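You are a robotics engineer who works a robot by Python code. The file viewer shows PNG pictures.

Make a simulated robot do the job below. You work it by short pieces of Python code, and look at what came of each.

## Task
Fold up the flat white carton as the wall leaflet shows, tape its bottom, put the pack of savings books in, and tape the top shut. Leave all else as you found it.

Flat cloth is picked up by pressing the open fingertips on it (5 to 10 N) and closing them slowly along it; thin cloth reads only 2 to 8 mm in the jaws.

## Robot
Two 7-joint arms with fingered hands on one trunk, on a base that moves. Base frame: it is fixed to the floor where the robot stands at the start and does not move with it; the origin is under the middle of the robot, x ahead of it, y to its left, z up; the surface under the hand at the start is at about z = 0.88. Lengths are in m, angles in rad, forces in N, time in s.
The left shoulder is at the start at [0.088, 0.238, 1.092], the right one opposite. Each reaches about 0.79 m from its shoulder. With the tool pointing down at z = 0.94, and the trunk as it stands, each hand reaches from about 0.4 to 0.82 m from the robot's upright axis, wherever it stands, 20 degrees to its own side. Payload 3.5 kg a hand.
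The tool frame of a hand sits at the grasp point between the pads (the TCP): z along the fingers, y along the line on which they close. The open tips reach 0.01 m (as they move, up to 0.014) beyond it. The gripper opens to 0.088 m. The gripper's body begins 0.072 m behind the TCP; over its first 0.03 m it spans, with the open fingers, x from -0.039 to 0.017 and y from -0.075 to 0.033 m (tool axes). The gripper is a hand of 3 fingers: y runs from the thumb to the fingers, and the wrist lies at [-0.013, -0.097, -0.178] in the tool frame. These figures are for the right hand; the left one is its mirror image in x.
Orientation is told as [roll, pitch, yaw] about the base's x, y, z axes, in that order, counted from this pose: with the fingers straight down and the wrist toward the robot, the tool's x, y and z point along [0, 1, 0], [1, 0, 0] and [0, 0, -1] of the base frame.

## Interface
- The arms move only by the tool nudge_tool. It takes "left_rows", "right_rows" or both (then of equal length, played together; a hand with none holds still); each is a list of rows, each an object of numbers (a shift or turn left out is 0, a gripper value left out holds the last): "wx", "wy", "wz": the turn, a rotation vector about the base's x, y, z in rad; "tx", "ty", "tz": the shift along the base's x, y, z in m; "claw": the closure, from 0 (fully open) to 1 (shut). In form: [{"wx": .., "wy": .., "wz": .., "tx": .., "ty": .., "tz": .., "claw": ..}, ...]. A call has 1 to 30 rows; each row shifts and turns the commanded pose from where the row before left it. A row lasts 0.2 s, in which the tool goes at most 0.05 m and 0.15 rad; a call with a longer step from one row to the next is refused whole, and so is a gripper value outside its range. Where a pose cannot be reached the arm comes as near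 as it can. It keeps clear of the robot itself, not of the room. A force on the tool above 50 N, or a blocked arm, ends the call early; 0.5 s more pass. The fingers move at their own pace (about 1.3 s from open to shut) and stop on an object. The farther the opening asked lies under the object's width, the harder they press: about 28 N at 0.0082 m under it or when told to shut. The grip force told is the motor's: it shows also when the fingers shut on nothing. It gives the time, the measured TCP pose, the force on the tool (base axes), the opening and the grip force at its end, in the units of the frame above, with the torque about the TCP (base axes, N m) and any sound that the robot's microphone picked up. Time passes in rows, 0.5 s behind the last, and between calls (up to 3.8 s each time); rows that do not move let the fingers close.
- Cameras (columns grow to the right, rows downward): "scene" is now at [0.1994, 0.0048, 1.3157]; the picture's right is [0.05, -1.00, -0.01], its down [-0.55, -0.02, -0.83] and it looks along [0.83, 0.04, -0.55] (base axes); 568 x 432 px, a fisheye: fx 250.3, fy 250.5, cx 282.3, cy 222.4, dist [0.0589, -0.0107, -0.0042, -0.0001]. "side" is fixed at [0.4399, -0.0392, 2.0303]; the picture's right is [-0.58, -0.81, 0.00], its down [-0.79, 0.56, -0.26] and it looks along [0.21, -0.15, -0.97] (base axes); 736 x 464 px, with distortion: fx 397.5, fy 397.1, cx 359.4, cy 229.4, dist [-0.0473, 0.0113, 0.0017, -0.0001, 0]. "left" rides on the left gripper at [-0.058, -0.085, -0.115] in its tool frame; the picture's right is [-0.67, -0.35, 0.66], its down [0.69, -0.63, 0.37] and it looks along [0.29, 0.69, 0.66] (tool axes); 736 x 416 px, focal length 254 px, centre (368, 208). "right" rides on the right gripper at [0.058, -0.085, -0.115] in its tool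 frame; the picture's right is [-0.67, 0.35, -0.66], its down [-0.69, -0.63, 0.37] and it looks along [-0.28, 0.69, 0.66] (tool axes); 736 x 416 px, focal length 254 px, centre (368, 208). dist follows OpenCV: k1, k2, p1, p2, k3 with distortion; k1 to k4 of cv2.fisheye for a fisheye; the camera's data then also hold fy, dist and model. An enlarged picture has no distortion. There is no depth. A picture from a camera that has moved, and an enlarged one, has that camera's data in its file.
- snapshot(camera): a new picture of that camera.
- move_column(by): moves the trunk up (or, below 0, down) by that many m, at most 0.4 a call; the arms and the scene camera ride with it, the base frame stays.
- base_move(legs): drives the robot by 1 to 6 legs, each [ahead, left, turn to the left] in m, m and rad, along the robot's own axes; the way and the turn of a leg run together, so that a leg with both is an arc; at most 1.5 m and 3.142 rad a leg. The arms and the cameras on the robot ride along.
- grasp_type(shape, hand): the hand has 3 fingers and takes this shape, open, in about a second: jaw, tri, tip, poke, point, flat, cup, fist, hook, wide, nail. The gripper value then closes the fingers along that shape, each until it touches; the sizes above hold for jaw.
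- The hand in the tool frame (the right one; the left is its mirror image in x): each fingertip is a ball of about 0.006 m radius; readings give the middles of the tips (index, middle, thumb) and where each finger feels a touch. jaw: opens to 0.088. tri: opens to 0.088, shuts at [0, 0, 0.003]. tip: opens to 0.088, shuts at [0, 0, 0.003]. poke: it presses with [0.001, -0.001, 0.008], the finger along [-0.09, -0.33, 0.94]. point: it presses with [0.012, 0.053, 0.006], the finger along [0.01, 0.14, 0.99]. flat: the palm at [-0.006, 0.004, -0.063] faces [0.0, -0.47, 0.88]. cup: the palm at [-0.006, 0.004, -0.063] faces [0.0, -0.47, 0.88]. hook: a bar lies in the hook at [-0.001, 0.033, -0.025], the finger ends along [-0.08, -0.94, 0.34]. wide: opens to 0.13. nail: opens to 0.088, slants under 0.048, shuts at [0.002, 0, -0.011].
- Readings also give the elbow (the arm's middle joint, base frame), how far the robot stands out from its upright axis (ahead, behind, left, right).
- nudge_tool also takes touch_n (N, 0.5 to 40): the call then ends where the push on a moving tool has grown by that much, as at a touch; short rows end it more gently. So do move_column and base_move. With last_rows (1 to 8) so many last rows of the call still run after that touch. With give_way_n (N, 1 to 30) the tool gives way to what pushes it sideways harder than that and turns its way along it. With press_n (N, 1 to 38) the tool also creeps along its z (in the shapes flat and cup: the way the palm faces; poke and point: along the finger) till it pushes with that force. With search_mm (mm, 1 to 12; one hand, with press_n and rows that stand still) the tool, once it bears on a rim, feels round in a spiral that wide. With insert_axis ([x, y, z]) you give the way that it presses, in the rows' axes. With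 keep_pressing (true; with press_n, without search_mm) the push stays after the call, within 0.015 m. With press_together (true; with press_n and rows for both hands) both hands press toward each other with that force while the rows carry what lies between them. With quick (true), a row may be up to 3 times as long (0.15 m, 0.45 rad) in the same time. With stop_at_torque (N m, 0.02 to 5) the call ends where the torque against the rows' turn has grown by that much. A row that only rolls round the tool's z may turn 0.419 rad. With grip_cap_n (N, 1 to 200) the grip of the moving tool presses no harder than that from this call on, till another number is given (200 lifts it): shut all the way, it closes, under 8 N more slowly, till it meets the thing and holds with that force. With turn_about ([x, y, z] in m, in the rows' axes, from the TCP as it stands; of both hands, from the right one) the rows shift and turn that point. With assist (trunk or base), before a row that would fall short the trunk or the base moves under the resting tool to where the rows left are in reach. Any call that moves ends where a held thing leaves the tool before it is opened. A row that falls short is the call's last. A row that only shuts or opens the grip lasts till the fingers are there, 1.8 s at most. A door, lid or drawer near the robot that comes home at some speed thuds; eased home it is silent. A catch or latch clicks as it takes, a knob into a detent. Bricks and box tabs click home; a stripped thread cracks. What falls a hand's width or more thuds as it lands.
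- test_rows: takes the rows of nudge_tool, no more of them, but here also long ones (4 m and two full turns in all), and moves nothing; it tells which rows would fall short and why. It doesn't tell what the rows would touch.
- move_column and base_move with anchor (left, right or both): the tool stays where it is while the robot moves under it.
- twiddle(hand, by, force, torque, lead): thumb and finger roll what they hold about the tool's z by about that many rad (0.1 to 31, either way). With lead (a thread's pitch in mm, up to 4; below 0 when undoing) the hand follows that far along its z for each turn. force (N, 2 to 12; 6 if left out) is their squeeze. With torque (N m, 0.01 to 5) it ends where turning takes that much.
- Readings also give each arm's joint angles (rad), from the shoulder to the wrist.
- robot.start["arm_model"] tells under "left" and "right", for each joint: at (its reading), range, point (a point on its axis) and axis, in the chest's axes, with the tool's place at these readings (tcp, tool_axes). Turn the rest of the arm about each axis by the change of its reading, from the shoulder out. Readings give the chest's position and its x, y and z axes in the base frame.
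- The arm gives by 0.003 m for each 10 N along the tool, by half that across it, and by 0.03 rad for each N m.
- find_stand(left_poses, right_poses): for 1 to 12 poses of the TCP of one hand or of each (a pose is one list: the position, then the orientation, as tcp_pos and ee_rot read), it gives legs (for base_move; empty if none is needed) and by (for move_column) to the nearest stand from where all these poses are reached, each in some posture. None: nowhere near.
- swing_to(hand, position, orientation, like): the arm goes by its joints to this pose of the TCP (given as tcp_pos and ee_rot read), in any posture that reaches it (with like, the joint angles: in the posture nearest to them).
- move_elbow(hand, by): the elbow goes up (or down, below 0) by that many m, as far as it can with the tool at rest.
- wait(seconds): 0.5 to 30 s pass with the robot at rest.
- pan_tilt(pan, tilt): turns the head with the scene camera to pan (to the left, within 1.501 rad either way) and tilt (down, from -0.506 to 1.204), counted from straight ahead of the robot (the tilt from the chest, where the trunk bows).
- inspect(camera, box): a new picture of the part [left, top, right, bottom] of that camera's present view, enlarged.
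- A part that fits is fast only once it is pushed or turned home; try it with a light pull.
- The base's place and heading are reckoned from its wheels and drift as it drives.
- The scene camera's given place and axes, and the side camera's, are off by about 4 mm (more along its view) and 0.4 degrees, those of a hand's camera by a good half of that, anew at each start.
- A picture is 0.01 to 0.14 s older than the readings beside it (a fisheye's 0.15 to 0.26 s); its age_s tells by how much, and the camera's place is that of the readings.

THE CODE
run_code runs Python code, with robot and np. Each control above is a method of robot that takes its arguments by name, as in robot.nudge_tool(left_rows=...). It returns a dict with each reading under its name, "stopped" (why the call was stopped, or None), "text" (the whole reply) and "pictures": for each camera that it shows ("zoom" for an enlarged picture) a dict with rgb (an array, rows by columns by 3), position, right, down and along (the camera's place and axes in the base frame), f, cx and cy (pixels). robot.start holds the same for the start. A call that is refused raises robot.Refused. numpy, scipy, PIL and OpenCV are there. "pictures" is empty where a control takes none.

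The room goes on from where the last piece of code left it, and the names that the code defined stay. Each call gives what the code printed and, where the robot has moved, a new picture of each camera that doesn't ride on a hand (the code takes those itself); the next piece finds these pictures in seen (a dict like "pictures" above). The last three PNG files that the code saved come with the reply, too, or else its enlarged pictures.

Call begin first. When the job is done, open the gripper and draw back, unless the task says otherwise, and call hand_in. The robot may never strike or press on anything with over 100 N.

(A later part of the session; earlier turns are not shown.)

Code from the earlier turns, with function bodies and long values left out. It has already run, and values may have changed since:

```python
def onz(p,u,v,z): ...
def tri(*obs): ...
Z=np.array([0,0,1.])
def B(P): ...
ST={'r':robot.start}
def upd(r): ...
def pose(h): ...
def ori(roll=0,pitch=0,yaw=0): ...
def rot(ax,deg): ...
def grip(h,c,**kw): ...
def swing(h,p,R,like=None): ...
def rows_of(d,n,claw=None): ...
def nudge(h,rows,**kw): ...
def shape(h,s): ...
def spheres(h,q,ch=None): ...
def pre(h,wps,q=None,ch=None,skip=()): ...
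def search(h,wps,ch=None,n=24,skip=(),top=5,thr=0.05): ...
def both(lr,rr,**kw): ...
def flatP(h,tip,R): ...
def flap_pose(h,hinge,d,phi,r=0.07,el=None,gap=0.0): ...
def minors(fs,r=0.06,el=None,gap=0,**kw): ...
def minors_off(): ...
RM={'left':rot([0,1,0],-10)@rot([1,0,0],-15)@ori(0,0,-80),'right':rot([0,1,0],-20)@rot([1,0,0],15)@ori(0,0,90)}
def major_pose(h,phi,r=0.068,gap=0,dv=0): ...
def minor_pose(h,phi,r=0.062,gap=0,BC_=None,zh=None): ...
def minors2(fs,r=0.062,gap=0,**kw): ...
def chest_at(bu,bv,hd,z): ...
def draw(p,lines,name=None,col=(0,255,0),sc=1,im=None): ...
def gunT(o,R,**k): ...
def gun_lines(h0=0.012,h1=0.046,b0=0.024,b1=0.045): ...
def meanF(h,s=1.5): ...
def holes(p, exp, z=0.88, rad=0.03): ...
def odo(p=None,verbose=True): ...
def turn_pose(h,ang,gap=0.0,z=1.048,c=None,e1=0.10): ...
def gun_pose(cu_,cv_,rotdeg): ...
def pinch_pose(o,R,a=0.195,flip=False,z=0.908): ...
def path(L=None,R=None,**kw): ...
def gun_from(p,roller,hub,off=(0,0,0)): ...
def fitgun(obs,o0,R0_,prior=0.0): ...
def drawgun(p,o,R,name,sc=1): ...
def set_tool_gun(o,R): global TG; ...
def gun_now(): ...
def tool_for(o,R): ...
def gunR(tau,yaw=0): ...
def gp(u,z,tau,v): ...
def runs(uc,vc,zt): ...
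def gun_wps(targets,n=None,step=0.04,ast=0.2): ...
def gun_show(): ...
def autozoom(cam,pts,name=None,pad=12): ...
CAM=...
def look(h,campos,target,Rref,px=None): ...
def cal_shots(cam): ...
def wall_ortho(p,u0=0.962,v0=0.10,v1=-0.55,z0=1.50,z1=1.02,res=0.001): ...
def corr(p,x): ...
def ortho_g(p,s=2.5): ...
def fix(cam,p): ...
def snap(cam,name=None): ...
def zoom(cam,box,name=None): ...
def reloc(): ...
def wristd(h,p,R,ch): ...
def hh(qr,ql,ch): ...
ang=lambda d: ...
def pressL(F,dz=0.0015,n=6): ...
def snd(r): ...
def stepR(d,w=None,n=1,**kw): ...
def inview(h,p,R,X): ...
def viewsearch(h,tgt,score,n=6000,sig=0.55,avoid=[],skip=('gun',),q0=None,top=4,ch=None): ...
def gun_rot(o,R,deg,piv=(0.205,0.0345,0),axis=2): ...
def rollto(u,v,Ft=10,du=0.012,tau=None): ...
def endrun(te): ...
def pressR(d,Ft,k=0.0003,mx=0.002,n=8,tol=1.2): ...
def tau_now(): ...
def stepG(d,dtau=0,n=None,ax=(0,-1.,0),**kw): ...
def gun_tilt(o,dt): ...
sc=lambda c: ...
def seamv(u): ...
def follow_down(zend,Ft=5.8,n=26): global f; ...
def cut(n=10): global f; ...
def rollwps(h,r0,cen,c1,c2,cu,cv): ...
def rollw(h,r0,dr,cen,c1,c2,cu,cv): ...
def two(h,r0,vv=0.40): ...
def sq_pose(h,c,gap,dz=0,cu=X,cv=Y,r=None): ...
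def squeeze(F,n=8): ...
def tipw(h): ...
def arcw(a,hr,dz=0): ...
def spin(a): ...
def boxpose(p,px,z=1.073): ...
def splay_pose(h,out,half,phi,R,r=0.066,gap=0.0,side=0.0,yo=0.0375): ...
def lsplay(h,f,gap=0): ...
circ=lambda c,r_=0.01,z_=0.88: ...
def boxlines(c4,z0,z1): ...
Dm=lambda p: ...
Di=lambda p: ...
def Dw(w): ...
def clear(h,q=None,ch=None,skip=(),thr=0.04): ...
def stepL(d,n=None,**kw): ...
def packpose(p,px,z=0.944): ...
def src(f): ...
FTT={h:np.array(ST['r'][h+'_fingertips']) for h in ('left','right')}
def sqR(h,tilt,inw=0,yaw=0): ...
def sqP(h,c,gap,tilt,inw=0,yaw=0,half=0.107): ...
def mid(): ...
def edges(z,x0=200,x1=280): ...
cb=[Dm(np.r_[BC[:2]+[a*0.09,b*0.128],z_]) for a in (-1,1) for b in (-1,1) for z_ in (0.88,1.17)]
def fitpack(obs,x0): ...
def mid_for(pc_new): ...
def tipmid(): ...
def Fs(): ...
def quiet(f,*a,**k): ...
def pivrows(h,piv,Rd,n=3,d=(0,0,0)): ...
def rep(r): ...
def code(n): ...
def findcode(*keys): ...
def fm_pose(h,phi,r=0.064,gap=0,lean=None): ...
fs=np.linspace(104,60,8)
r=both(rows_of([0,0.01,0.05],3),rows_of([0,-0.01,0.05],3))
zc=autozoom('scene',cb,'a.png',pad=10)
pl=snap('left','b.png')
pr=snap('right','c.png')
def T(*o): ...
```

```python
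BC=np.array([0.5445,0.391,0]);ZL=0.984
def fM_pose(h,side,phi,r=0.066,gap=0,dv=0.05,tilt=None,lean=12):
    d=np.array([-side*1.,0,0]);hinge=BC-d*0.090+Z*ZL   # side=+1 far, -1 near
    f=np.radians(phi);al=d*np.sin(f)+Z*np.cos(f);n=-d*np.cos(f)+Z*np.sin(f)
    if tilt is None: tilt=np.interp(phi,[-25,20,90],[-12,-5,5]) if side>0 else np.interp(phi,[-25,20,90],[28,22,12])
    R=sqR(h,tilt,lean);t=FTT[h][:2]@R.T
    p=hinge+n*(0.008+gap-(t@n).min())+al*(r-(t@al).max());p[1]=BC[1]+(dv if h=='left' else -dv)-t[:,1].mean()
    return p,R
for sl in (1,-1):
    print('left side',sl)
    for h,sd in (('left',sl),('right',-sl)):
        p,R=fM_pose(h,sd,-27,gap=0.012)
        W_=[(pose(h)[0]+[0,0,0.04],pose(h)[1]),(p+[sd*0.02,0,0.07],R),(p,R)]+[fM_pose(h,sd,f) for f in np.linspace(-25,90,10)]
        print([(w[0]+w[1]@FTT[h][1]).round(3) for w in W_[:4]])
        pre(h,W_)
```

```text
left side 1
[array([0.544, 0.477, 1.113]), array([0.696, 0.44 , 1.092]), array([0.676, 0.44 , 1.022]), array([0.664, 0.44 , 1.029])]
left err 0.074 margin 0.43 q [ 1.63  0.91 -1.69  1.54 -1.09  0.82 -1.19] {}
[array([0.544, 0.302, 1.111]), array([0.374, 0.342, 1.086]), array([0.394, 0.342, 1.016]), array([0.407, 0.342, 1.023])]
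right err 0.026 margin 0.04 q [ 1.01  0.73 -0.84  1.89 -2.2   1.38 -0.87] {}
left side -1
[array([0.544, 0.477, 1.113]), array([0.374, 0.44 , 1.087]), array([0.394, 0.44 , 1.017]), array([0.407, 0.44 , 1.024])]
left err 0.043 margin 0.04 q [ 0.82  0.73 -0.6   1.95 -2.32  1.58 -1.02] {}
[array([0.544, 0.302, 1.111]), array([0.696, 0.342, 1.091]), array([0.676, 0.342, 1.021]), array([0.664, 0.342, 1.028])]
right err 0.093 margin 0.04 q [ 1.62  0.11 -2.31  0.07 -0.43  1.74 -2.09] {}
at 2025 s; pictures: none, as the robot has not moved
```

```python
fd=np.array([0,0.84,0.54])
def fM_pose(h,side,phi,r=0.066,gap=0,dv=0.05,tilt=None,lean=12):
    d=np.array([-side*1.,0,0]);hinge=BC-d*0.090+Z*ZL
    f=np.radians(phi);al=d*np.sin(f)+Z*np.cos(f);n=-d*np.cos(f)+Z*np.sin(f)
    if tilt is None: tilt=TILT[side]
    R=sqR(h,tilt,lean);t=FTT[h][:2]@R.T
    a0=r-(t@al).max() if phi<60 else r-(t@al).max()
    S=np.array([x-s*(R@fd) for x in t for s in np.linspace(0,0.06,13)]);S=S[(S@al+a0)<0.093]
    p=hinge+n*(0.008+gap-(S@n).min())+al*a0;p[1]=BC[1]+(dv if h=='left' else -dv)-t[:,1].mean()
    return p,R
def majW(h,sd):
    p,R=fM_pose(h,sd,-25,gap=0.014)
    return [(pose(h)[0]+[0,0,0.03],pose(h)[1]),(p+[sd*0.012,0,0.075],R),(p,R)]+[fM_pose(h,sd,f) for f in np.linspace(-22,90,10)]
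for TILT in ({1:14,-1:8},{1:20,-1:2}):
  for sl in (1,-1):
    print(TILT,'left side',sl)
    for h,sd in (('left',sl),('right',-sl)):
        W_=majW(h,sd);print([(w[0]+w[1]@FTT[h][1]).round(3) for w in W_[:4]]);pre(h,W_)
```

```text
{1: 14, -1: 8} left side 1
[array([0.544, 0.477, 1.103]), array([0.719, 0.44 , 1.077]), array([0.707, 0.44 , 1.002]), array([0.688, 0.44 , 1.014])]
left err 0.000 margin 0.53 q [ 1.01  0.78 -0.79  1.7  -2.09  1.35 -1.08] {}
[array([0.544, 0.302, 1.101]), array([0.37 , 0.342, 1.094]), array([0.382, 0.342, 1.019]), array([0.399, 0.342, 1.028])]
right err 0.000 margin 0.16 q [ 1.35  0.88 -1.28  1.84 -1.75  0.98 -0.74] {}
{1: 14, -1: 8} left side -1
[array([0.544, 0.477, 1.103]), array([0.371, 0.44 , 1.095]), array([0.383, 0.44 , 1.02 ]), array([0.4  , 0.44 , 1.028])]
left err 0.000 margin 0.11 q [ 0.94  0.82 -0.75  1.9  -2.12  1.45 -0.95] {}
[array([0.544, 0.302, 1.101]), array([0.719, 0.342, 1.076]), array([0.707, 0.342, 1.001]), array([0.691, 0.342, 1.012])]
right err 0.000 margin 0.27 q [ 1.37  0.81 -1.28  1.63 -1.73  0.95 -0.91] {}
{1: 20, -1: 2} left side 1
[array([0.544, 0.477, 1.103]), array([0.723, 0.44 , 1.074]), array([0.711, 0.44 , 0.999]), array([0.695, 0.44 , 1.01 ])]
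left err 0.000 margin 0.53 q [ 0.97  0.81 -0.79  1.8  -2.18  1.28 -1.02] {}
[array([0.544, 0.302, 1.101]), array([0.365, 0.342, 1.094]), array([0.377, 0.342, 1.019]), array([0.394, 0.342, 1.028])]
right err 0.000 margin 0.23 q [ 1.35  0.85 -1.25  1.74 -1.65  1.08 -0.85] {}
{1: 20, -1: 2} left side -1
[array([0.544, 0.477, 1.103]), array([0.366, 0.44 , 1.095]), array([0.378, 0.44 , 1.02 ]), array([0.395, 0.44 , 1.029])]
left err 0.000 margin 0.18 q [ 0.97  0.79 -0.74  1.8  -2.05  1.53 -1.  ] {}
[array([0.544, 0.302, 1.101]), array([0.722, 0.342, 1.074]), array([0.71 , 0.342, 0.999]), array([0.695, 0.342, 1.009])]
right err 0.000 margin 0.67 q [ 1.35  0.84 -1.3   1.73 -1.88  0.86 -0.78] {}
at 2025 s; pictures: none, as the robot has not moved
```

```python
TILT={1:14,-1:8}
WP={h:majW(h,sd) for h,sd in (('left',1),('right',-1))}
for h in WP: WP[h][1]=(WP[h][1][0]+[0,0,0.012],WP[h][1][1])
r=path(L=WP['left'][:2],R=WP['right'][:2],step=0.02,quiet=True)
r=path(L=WP['left'][2:3],R=WP['right'][2:3],step=0.01,touch_n=2.5)
z0=autozoom('scene',cb,'b.png',pad=30)
def majors(fs,**kw):
    k={a:kw.pop(a) for a in ('r','gap','dv') if a in kw}
    return path(L=[fM_pose('left',1,f,**k) for f in fs],R=[fM_pose('right',-1,f,**k) for f in fs],**kw)
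if not r['stopped']:
    for f0,f1 in ((-22,0),(0,12),(12,24),(24,36),(36,50)):
        r=majors(np.linspace(f0,f1,3),step=0.005,touch_n=5,quiet=True);a,b=Fs();print(f1,a.round(1),b.round(1))
        if r['stopped'] or max(np.linalg.norm(a),np.linalg.norm(b))>8: break
zc=autozoom('scene',cb,'a.png',pad=30)
z2=zoom('side',[150,225,345,385],'c.png')
```

```text
left p [0.697  0.4017 1.0846] rpy [-42.   68.8  50.2] F [ 0.7  0.1 -0.5] M [ 0.01 -0.04 -0.01] w 0.0806 g 0.1 elb [0.38 0.63 1.17]
right p [0.3793 0.38   1.1006] rpy [ 26.9  71.8 -64.2] F [0.  0.2 0.3] M [-0.03 -0.06  0.  ] w 0.0002 g 0.0 elb [ 0.32 -0.05  1.25]
  >> right_touch: [-, -, [0.0355, 0.053, -0.0374]] | left joints allow a turn about the tool's z of: [1.396, -0.175] | right joints allow a turn about the tool's z of: [5.585, -0.698] | stops so far: 4, the hardest at 53 N
0 [3.4 0.9 0.3] [-3.1 -0.3  0.2]
12 [ 5.   3.5 -0.6] [-4.6 -1.1 -1.6]
STOPPED stopped in row 5 (right hand): the force on the tool changed by as much as was asked; the commanded pose now lies on the row's line, as far along as the tool got
24 [3.6 1.4 0.2] [-5.2 -1.7  0.4]
at 2040 s; pictures: scene, side, b.png, a.png, c.png
```

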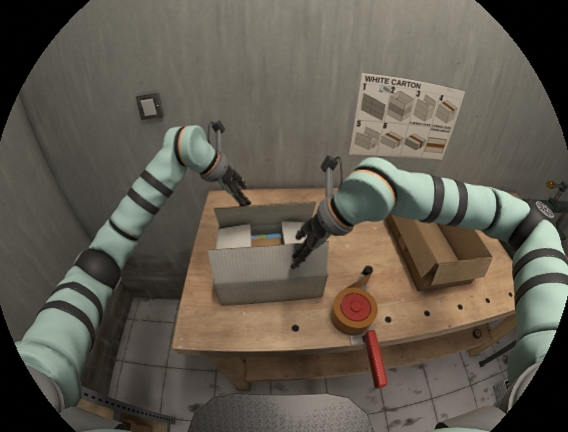

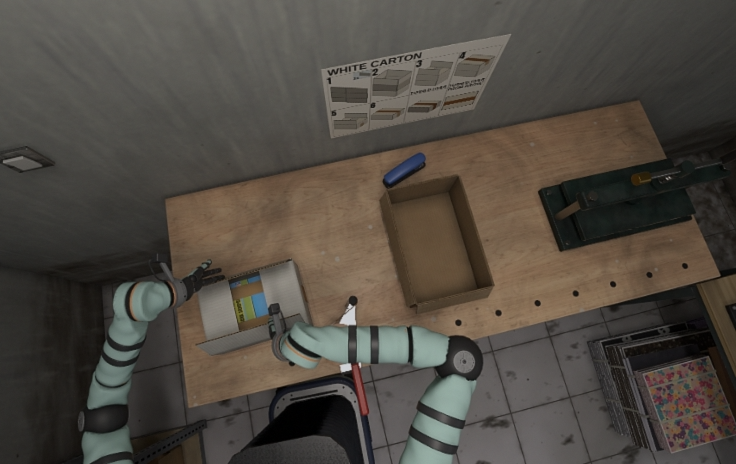

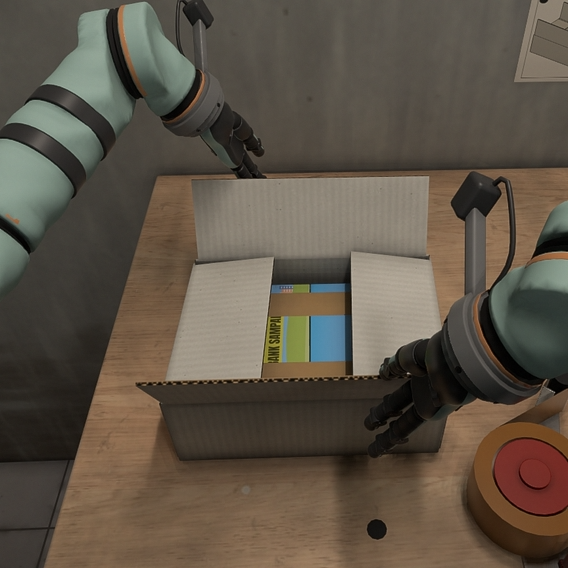

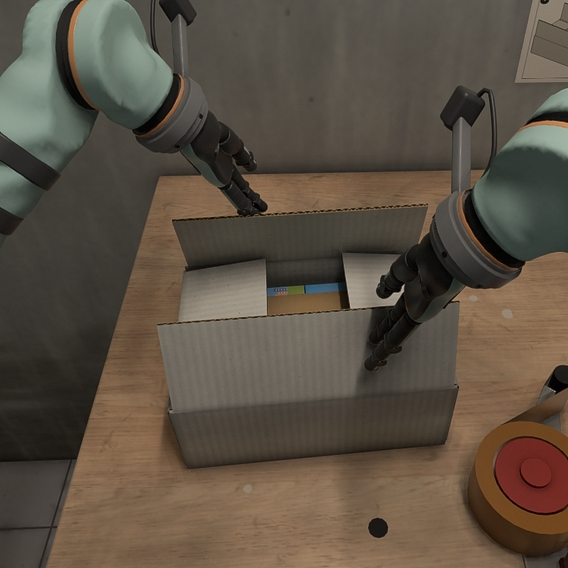

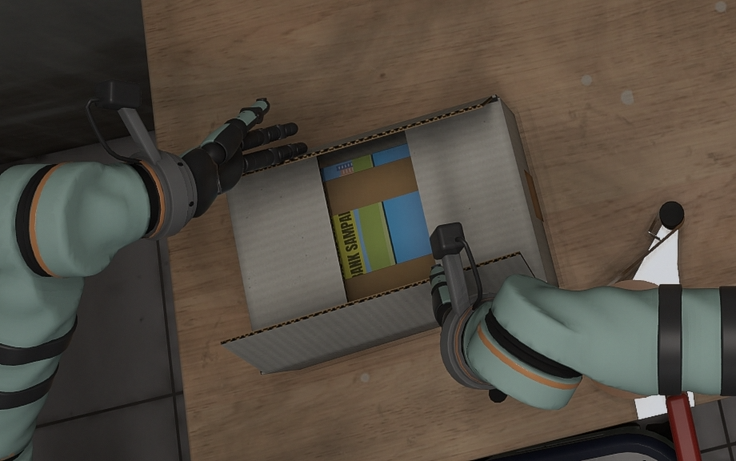

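```python
r=majors([10,-5,-20],gap=0.012,step=0.008,quiet=True)
path(L=[(pose('left')[0]+[0.01,0,0.10],None),(pose('left')[0]+[-0.1,0.08,0.14],None)],R=[(pose('right')[0]+[0,0,0.10],None),(pose('right')[0]+[0.06,-0.1,0.12],None)])
zc=autozoom('scene',cb,'a.png',pad=15)
z2=zoom('side',[150,225,345,385],'c.png')
print(shape('left','wide'))
```

```text
left p [0.5858 0.4799 1.233 ] rpy [-41.3  70.   51.2] F [-0.2 -0.2  0.1] M [ 0.02 -0.01 -0.03] w 0.0806 g 0.2 elb [0.35 0.76 1.19]
right p [0.4495 0.2828 1.2274] rpy [ 30.8  71.6 -59.9] F [-0.   0.1 -0.1] M [0.02 0.01 0.  ] w 0.0 g 0.1 elb [ 0.26 -0.1   1.31]
  >> left joints allow a turn about the tool's z of: [1.92, -4.538] | right joints allow a turn about the tool's z of: [4.189, -5.061] | stops so far: 4, the hardest at 53 N
left wide [[-0.0052, 0.0711, -0.0117], [0.0092, 0.071, -0.0107], [-0.009, -0.0631, -0.0075]] None
[[-0.0052  0.0711 -0.0117]
 [ 0.0092  0.071  -0.0107]
 [-0.009  -0.0631 -0.0075]]
at 2046 s; pictures: scene, side, a.png, c.png
```

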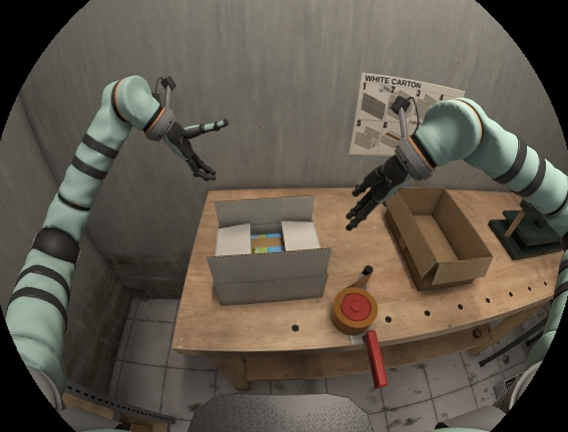

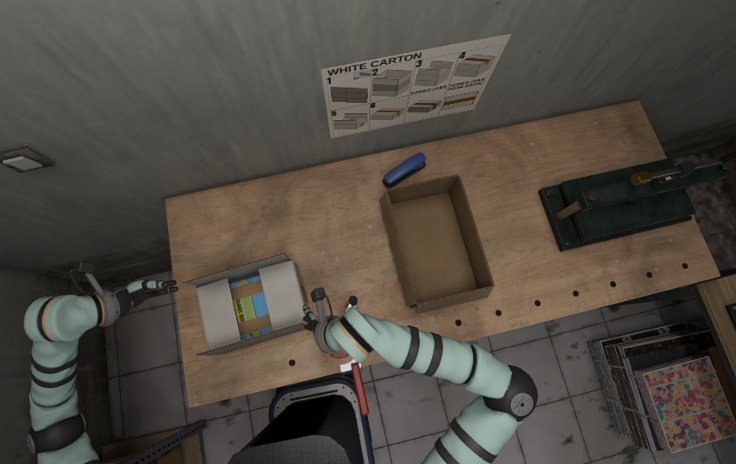

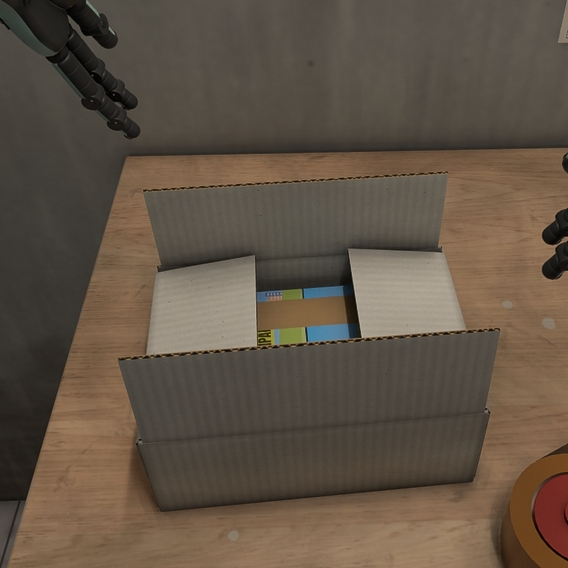

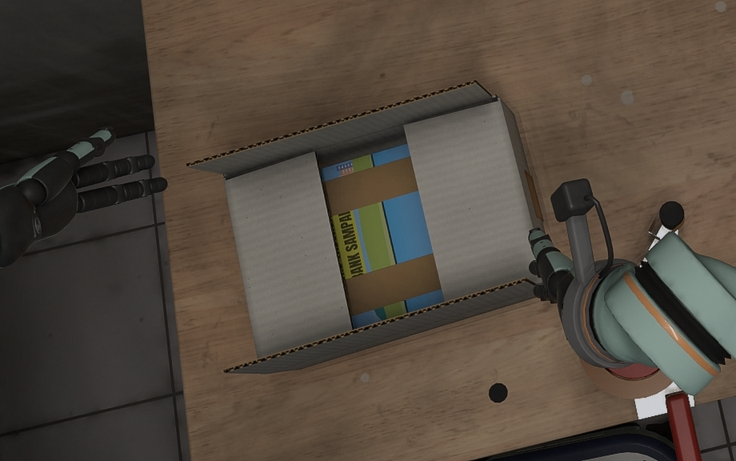

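```python
a1,a2=B(onz(zc,161,510,0.881)),B(onz(zc,472,481,0.881));print(a1,a2,ang(a1-a2))
print('hinges',B(onz(zc,137,442,0.982)),B(onz(zc,489,409,0.982)),B(onz(zc,157,268,0.982)),B(onz(zc,442,248,0.982)))
print('near tip',T((zc,119,359),(z2,224,372)),'far tips',T((zc,144,191),(z2,187,165)),T((zc,447,173),(z2,476,81)))
print('short tips',T((zc,255,256),(z2,316,152)),T((zc,349,249),(z2,402,125)))
CA=ang(a1-a2)-90;RC=rot(Z,CA);BC=(a1+a2)/2+RC@[0.0915,0,0];BC[2]=0;print(BC,CA)
WT=np.array(ST['r']['left_fingertips'])
def holdpose(z,du=0.04):
    R=RC@rot([0,1,0],-4)@rot([1,0,0],-1.3)@ori(0,0,-90)
    return BC+RC@[du,0,0]+Z*z-R@((WT[:2].mean(0)+WT[2])/2),R
p,R=holdpose(0.98);print([(p+R@t).round(4) for t in WT], p+R@CAM['left'][0])
W_=[(pose('left')[0],pose('left')[1]),holdpose(1.16),holdpose(0.975)]
pre('left',W_,skip=('white',))
search('left',W_[1:],skip=('white',));
```

```text
[0.4411 0.5157 0.881 ] [0.4615 0.2564 0.881 ] 94.50676008214351
hinges [0.4415 0.5163 0.982 ] [0.4646 0.2553 0.982 ] [0.6214 0.5308 0.982 ] [0.6432 0.2703 0.982 ]
near tip (array([0.4495, 0.5145, 1.0688]), [0.0013, 0.0013]) far tips (array([0.6254, 0.5287, 1.0681]), [0.0012, 0.0012]) (array([0.6466, 0.2747, 1.0676]), [0.0012, 0.0012])
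short tips (array([0.63  , 0.4435, 0.9876]), [0.0007, 0.0007]) (array([0.6378, 0.3595, 0.9885]), [0.0025, 0.0025])
[0.5425 0.3932 0.    ] 4.506760082143515
[array([0.5857, 0.3294, 0.9837]), array([0.6001, 0.3306, 0.9837]), array([0.5719, 0.4628, 0.9763])] [0.5138 0.4826 1.0796]
left err 0.241 margin 0.04 q [ 1.89  0.45 -2.43  1.22 -2.53 -0.64 -1.65] {}
left err 0.000 m 0.78 [ 1.92  0.78 -1.78  1.29 -0.86  1.    1.92] elb [0.36 0.68 1.37] -> [ 1.57  0.65 -1.77  1.23 -0.92  0.72  1.88] {}
left err 0.000 m 0.93 [ 1.41  0.65 -0.83  1.28 -1.91  1.58  2.04] elb [0.38 0.69 1.24] -> [ 1.12  0.55 -0.93  1.22 -1.93  1.26  1.98] {}
left err 0.000 m 0.54 [ 1.21  0.21 -0.1   1.27  1.85 -2.29  0.1 ] elb [0.37 0.6  1.15] -> [ 0.89  0.14 -0.19  1.21  1.49 -1.87 -0.39] {}
left err 0.000 m 0.41 [ 1.67  0.78 -1.33  1.29  2.45 -1.22 -0.4 ] elb [0.37 0.7  1.31] -> [ 1.28  0.63 -1.25  1.23  2.11 -1.03 -0.57] {}
left err 0.000 m 0.11 [ 2.25  0.58 -2.45  1.28 -2.59 -0.93 -1.26] elb [0.34 0.61 1.44] -> [ 1.89  0.45 -2.43  1.22 -2.53 -0.64 -1.65] {}
at 2046 s; pictures: none, as the robot has not moved
```

```python
def holdpose(z,du=0.038):
    R=RC@rot([0,1,0],-3)@rot([1,0,0],1.6)@ori(0,0,-90)
    return BC+RC@[du,0.003,0]+Z*z-R@((WT[:2].mean(0)+WT[2])/2),R
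p,R=holdpose(0.98);print([(p+R@t).round(4) for t in WT])
p,R=holdpose(1.22)
swing('left',p+[0,0.07,0],R,[1.5,0.65,-1.0,1.28,-1.7,1.5,2.0])
path(L=[holdpose(1.16),holdpose(1.02)],step=0.02,quiet=True)
r=path(L=[holdpose(0.975)],step=0.005,touch_n=5)
print(np.array(tipw('left')).round(4))
zc=autozoom('scene',cb,'a.png',pad=15)
z2=zoom('side',[150,225,345,385],'c.png')
```

```text
[array([0.5837, 0.3321, 0.9804]), array([0.5981, 0.3334, 0.9801]), array([0.5694, 0.4657, 0.9797])]
left p [0.5835 0.4734 1.2123] rpy [  2.9   1.8 -85.5] F [-0.9 -0.2 -0.5] M [ 0.    0.   -0.01] w 0.1292 g 0.1 elb [0.36 0.73 1.31]
  >> stops so far: 4, the hardest at 53 N
  q [ 1.57  0.87 -1.    1.28 -1.67  1.65  1.93] None
left p [0.5827 0.4024 0.9684] rpy [  3.2   1.4 -85.7] F [-0.1  0.4  3. ] M [-0.02 -0.03 -0.06] w 0.1292 g 0.1 elb [0.37 0.69 1.17]
  >> left_touch: [-, [0.0055, 0.0763, -0.0061], [0.0004, -0.0709, -0.0069]] | left joints allow a turn about the tool's z of: [0.698, -0.524] | stops so far: 4, the hardest at 53 N
[[0.5823 0.3308 0.9777]
 [0.5969 0.3314 0.9781]
 [0.5774 0.4726 0.9824]]
at 2055 s; pictures: scene, side, a.png, c.png
```

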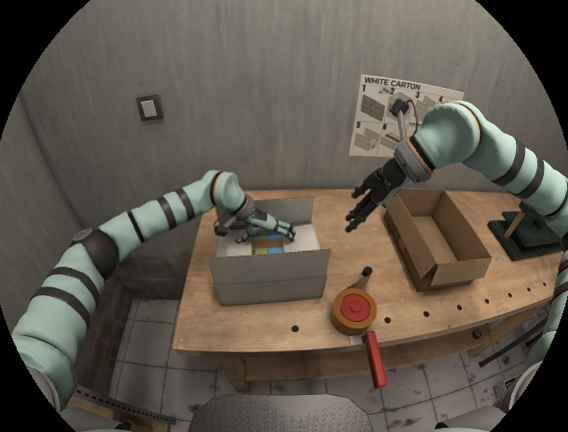

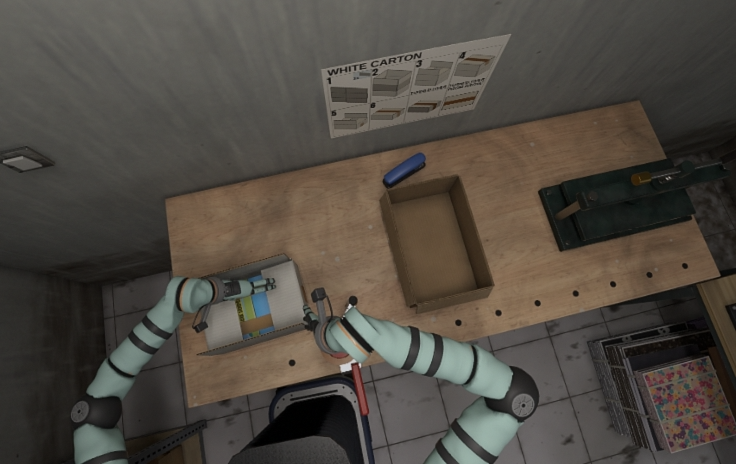

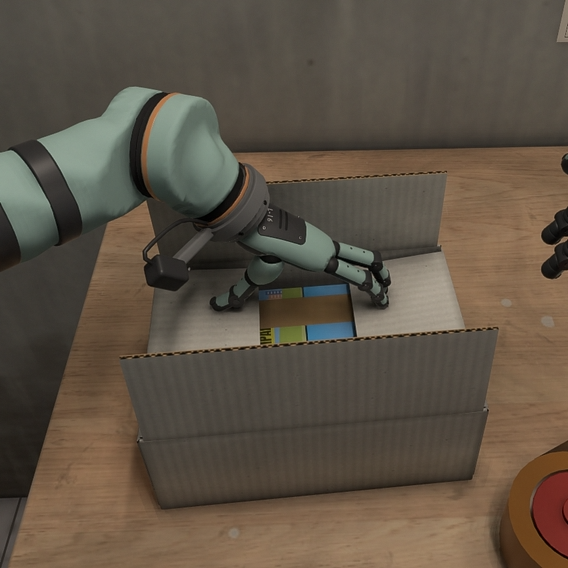

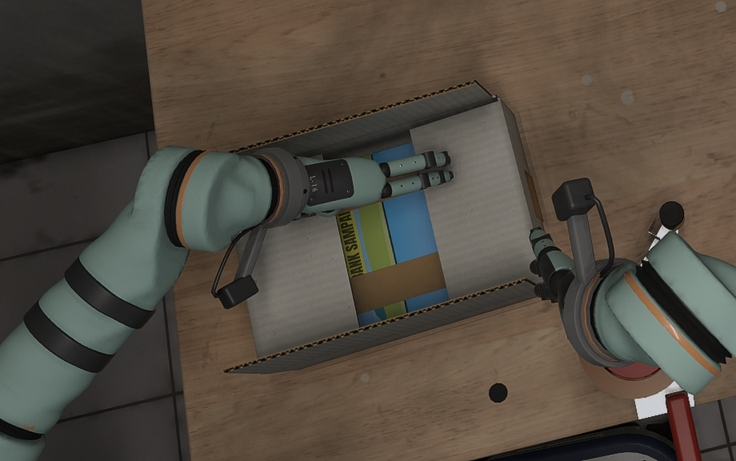

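```python
r=nudge('left',pivrows('left',np.array([0.585,0.40,0.978]),rot(RC@[0,1,0],6),4))
p,R=pose('left');print('cam',p+R@CAM['left'][0])
def fM_pose(h,side,phi,r=0.066,gap=0,dv=0.03,tilt=None,lean=12):
    d=np.array([-side*1.,0,0]);hinge=-d*0.090+Z*ZL
    f=np.radians(phi);al=d*np.sin(f)+Z*np.cos(f);n=-d*np.cos(f)+Z*np.sin(f)
    if tilt is None: tilt=TILT[side]
    R=sqR(h,tilt,lean);t=FTT[h][:2]@R.T
    a0=r-(t@al).max()
    S=np.array([x-s*(R@fd) for x in t for s in np.linspace(0,0.06,13)]);S=S[(S@al+a0)<0.093]
    p=hinge+n*(0.008+gap-(S@n).min())+al*a0;p[1]=(dv if h=='left' else -dv)-t[:,1].mean()
    return BC+RC@p,RC@R
p,R=fM_pose('right',-1,-4,gap=0.014,r=0.062)
W_=[(p+[-0.005,0,0.08],R),(p,R)]+[fM_pose('right',-1,f,r=0.062) for f in np.linspace(0,90,10)]
print([(w[0]+w[1]@FTT['right'][1]).round(3) for w in W_[:3]]);pre('right',W_)
path(R=W_[:1],step=0.02,quiet=True);r=path(R=W_[1:2],step=0.01,touch_n=2.5,quiet=True)
if not r['stopped']:
    for f0,f1 in ((0,12),(12,24),(24,40),(40,56)):
        r=path(R=[fM_pose('right',-1,f,r=0.062) for f in np.linspace(f0,f1,3)],step=0.005,touch_n=5,quiet=True);a,b=Fs();print(f1,a.round(1),b.round(1))
        if r['stopped'] or np.linalg.norm(b)>7: break
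zc=autozoom('scene',cb,'a.png',pad=15)
z2=zoom('side',[150,225,345,385],'c.png')
```

```text
left p [0.5824 0.4029 0.9693] rpy [ -3.2   1.3 -85.9] F [-0.7 -1.2  2.2] M [ 0.   -0.01 -0.02] w 0.1295 g 0.1 elb [0.38 0.68 1.18]
  >> left_touch: [-, [0.0133, 0.0753, -0.0062], [0.0006, -0.0715, -0.008]] | left joints allow a turn about the tool's z of: [0.524, -0.873] | stops so far: 4, the hardest at 53 N
cam [0.5251 0.4813 1.0892]
[array([0.406, 0.353, 1.112]), array([0.411, 0.353, 1.032]), array([0.429, 0.355, 1.034])]
right err 0.000 margin 0.33 q [ 1.36  0.82 -1.26  1.79 -1.73  1.02 -0.83] {}
12 [-0.2  0.   3.2] [-1.7  0.   0.4]
24 [ 1.5 -0.2  2.4] [-5.3  0.8  2.4]
40 [0.6 0.6 2.6] [-5.5  1.6  4.4]
at 2067 s; pictures: scene, side, a.png, c.png
```

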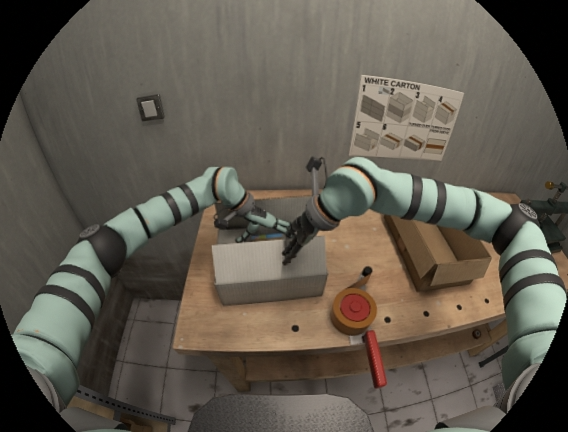

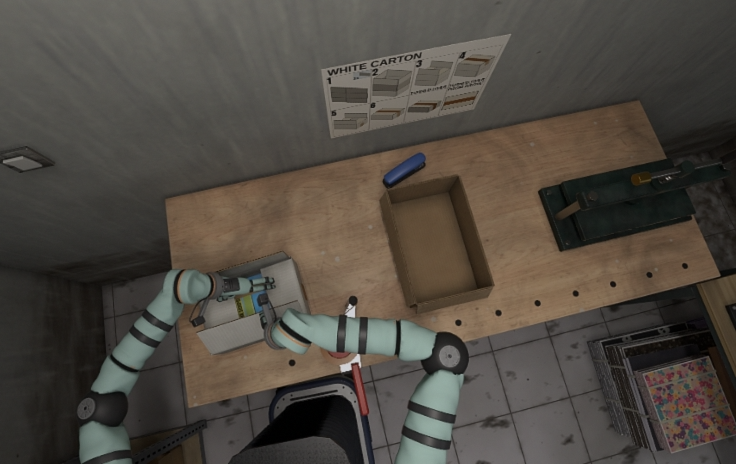

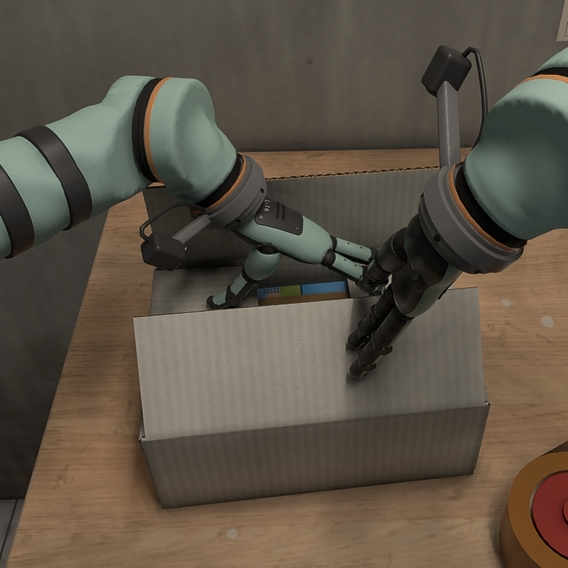

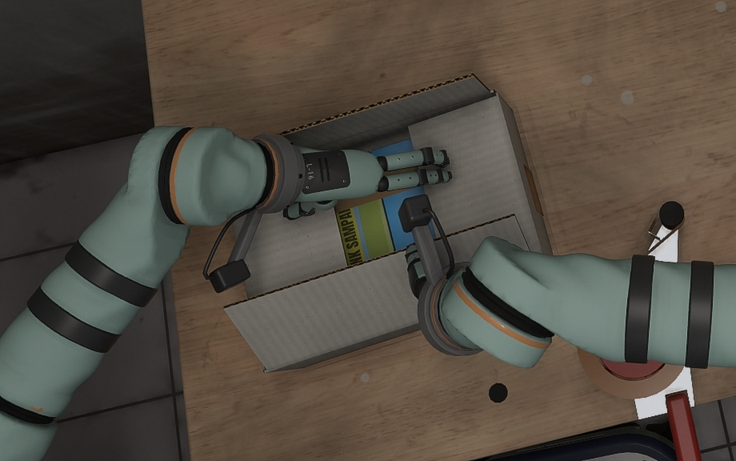

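```python
BC=BC+RC@[0.003,0,0]
for f0,f1 in ((42,56),(56,70),(70,82),(82,89)):
    r=path(R=[fM_pose('right',-1,f,r=0.064) for f in np.linspace(f0,f1,3)],step=0.005,touch_n=6,quiet=True);a,b=Fs();print(f1,a.round(1),b.round(1),tipw('right')[1].round(4))
    if r['stopped'] or np.linalg.norm(b)>12: break
zc=autozoom('scene',cb,'a.png',pad=15)
z2=zoom('side',[150,225,345,385],'c.png')
```

```text
56 [ 0.4 -0.7  2.3] [-5.1  1.4  3.4] [0.4874 0.3594 1.0139]
70 [-0.8  0.4  2.3] [-3.1 -1.1  6.2] [0.4941 0.3609 1.008 ]
82 [-0.6  0.1  3.7] [-2.9 -0.   4.7] [0.5017 0.362  0.9987]
89 [ 0.9 -0.1  2.3] [-3.6  1.3  7.4] [0.5035 0.3619 0.9933]
at 2072 s; pictures: scene, side, a.png, c.png
```

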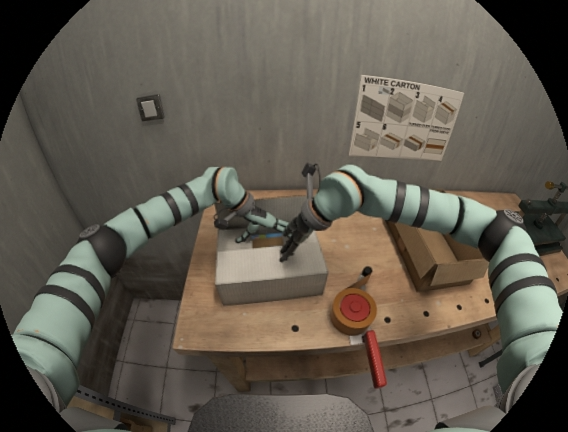

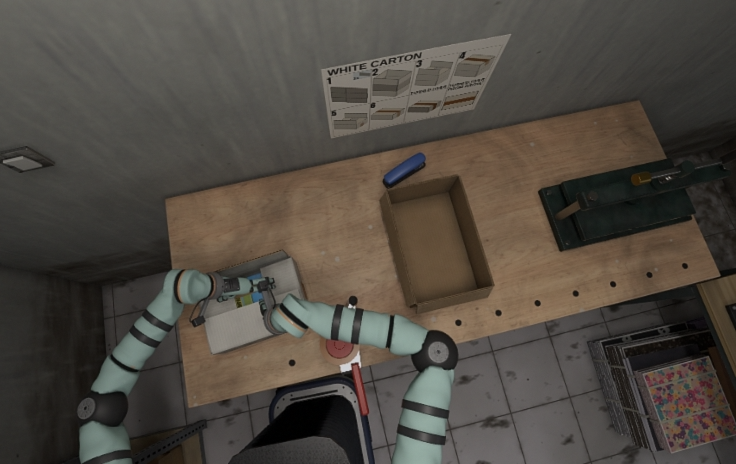

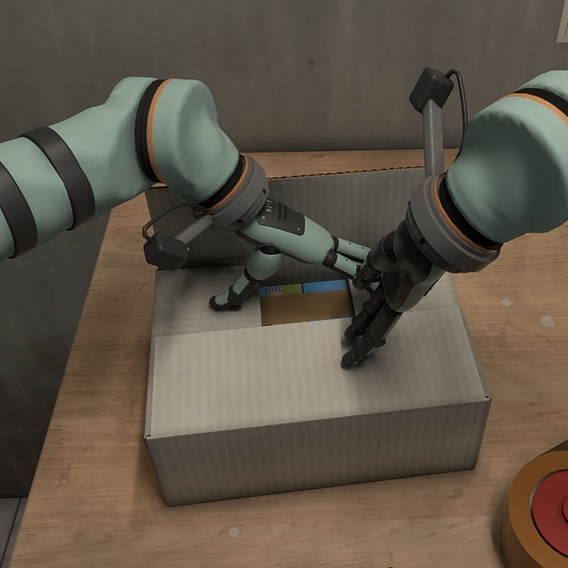

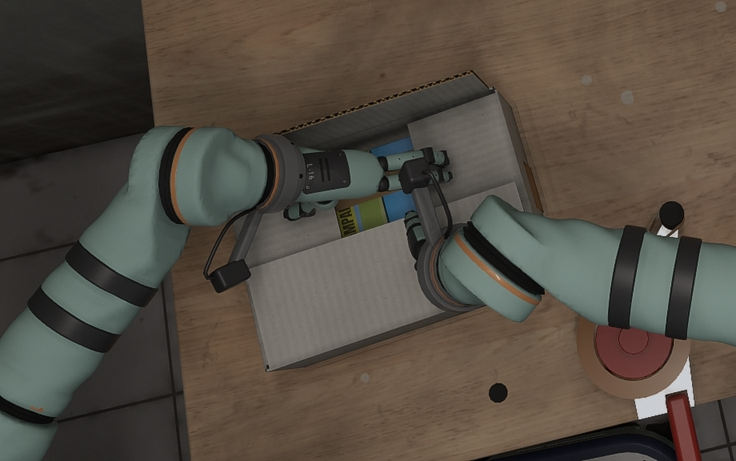

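```python
p=pose('left')[0]
r=path(L=[(p+[-0.004,0.005,0.03],None),(p+[-0.01,0.09,0.07],None),(p+[0,0.13,0.16],None)],step=0.012,touch_n=4)
shape('left','jaw');grip('left',0.97)
def majorL(phi,r=0.066,gap=0,dv=0.03):
    d=np.array([-1.,0,0]);hinge=-d*0.090+Z*ZL
    f=np.radians(phi);al=d*np.sin(f)+Z*np.cos(f);n=-d*np.cos(f)+Z*np.sin(f)
    off=0.013+0.006*np.cos(f)**2
    return BC+RC@(hinge+al*r+n*(off+gap)+[0,dv,0]),RC@RM['left']
zc=autozoom('scene',cb,'a.png',pad=15)
z2=zoom('side',[150,225,345,385],'c.png')
p,R=majorL(-5,gap=0.012)
W_=[(p+[0,0.06,0.09],R),(p+[0,0,0.06],R),(p,R)]+[majorL(f) for f in np.linspace(0,90,7)]
print([w[0].round(3) for w in W_]);pre('left',W_,skip=('white',));path(L=W_,step=0.05,ast=0.3,test=True);
```

```text
left p [0.5821 0.5337 1.1287] rpy [ -3.2   1.3 -86. ] F [-0.7 -0.1  0.2] M [ 0.01  0.01 -0.03] w 0.1295 g 0.0 elb [0.35 0.77 1.27]
  >> right_touch: [-, [-0.0116, 0.0965, -0.0181], -] | left joints allow a turn about the tool's z of: [0.873, -0.873] | stops so far: 4, the hardest at 53 N
left jaw [[-0.0053, 0.051, 0.0022], [0.0088, 0.0508, 0.002], [0.0001, -0.051, 0.0007]] None
left p [0.582  0.532  1.1278] rpy [ -3.2   1.4 -86. ] F [ 0.3 -0.5  0.3] M [ 0.02  0.01 -0.03] w 0.0021 g 0.1 elb [0.35 0.77 1.27]
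  >> left_mean force: [-0.08, -0.11, 0.01] | right_mean force: [0.23, -0.58, 4.2] | right_touch: [-, [-0.0133, 0.095, -0.0149], -] | left joints allow a turn about the tool's z of: [0.873, -0.873] | stops so far: 4, the hardest at 53 N
[array([0.669, 0.493, 1.137]), array([0.669, 0.433, 1.107]), array([0.669, 0.433, 1.047]), array([0.652, 0.432, 1.05 ]), array([0.634, 0.431, 1.053]), array([0.615, 0.429, 1.05 ]), array([0.598, 0.428, 1.042]), array([0.583, 0.427, 1.03 ]), array([0.573, 0.426, 1.014]), array([0.567, 0.425, 0.997])]
left err 0.000 margin 0.77 q [ 0.99  0.81 -0.96  1.57 -1.72  0.84  2.23] {}
every row is in reach
left fingertips at the last pose, as now bent (base frame): [[0.681, 0.171, 0.995], [0.694, 0.169, 0.997], [0.688, 0.185, 0.992]]
at 2087 s; pictures: scene, side, a.png, c.png
```

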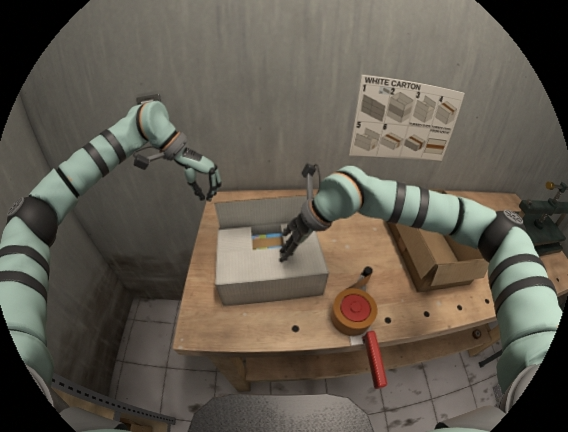

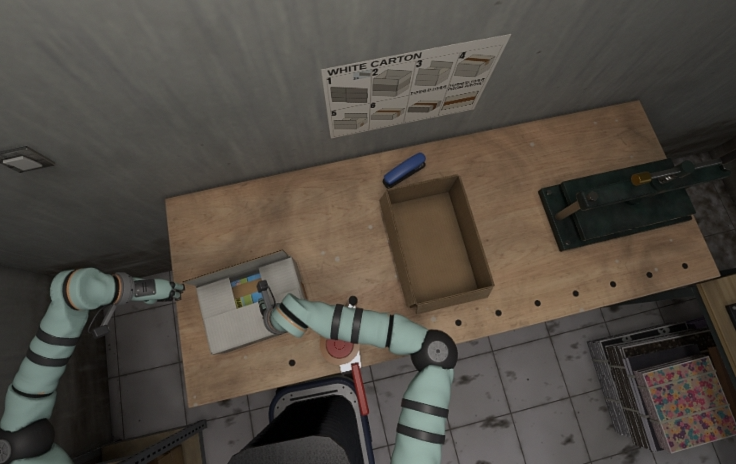

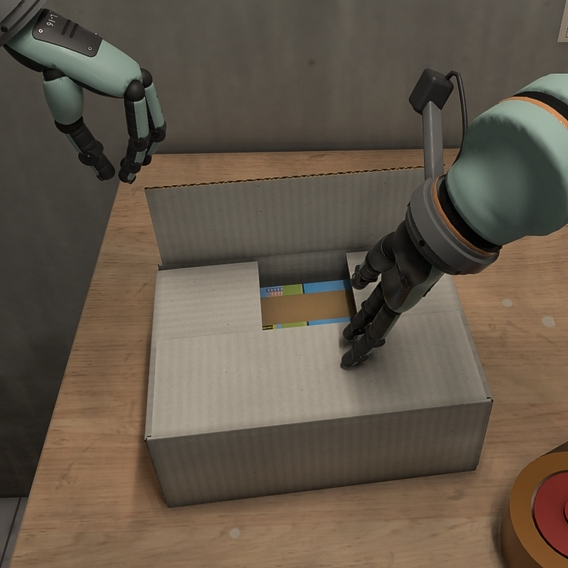

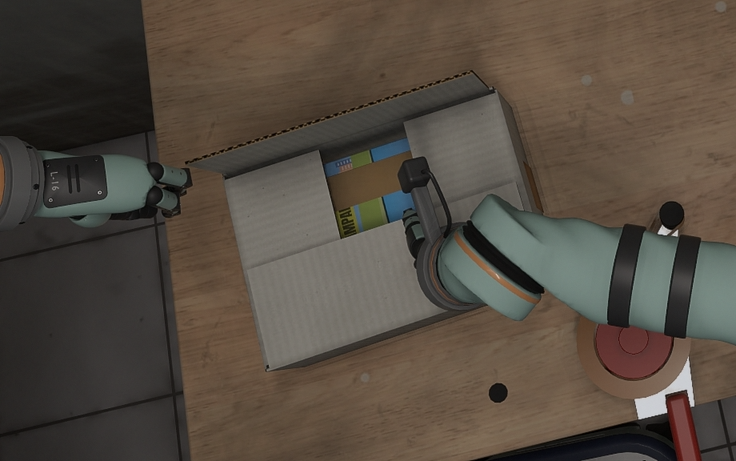

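```python
p,R=majorL(-5,gap=0.012,dv=0.04)
path(L=[(p+[0,0.06,0.09],R),(p+[0,0,0.06],R)],step=0.02,quiet=True);r=path(L=[(p,R)],step=0.01,touch_n=2.5,quiet=True)
if not r['stopped']:
    for f0,f1 in ((0,12),(12,24),(24,40),(40,56),(56,72),(72,84),(84,90)):
        r=path(L=[majorL(f,r=0.064,dv=0.04) for f in np.linspace(f0,f1,3)],step=0.005,touch_n=6,quiet=True);a,b=Fs();print(f1,a.round(1),b.round(1),pose('left')[0].round(4))
        if r['stopped'] or np.linalg.norm(a)>10: break
zc=autozoom('scene',cb,'a.png',pad=15)
z2=zoom('side',[150,225,345,385],'c.png')
```

```text
12 [ 2.4 -0.2  0.3] [-0.2  1.1  3.4] [0.6368 0.441  1.0502]
24 [ 5.5 -0.7  0.2] [-0.5 -1.2  6.6] [0.6235 0.4389 1.0501]
40 [7.1 1.6 2.3] [-1.4 -1.9  3.2] [0.6039 0.4397 1.0433]
56 [3.8 0.7 3.5] [-1.1 -1.3  3. ] [0.5878 0.4374 1.0342]
72 [4.1 0.5 5.2] [-0.1 -0.1  4.4] [0.5761 0.4359 1.0168]
84 [ 2.9 -1.2  4.4] [-1.1  0.9  4.1] [0.5687 0.434  1.0039]
90 [-0.4 -1.9  6. ] [1.3 1.2 3.2] [0.5667 0.4344 0.9975]
at 2103 s; pictures: scene, side, a.png, c.png
```

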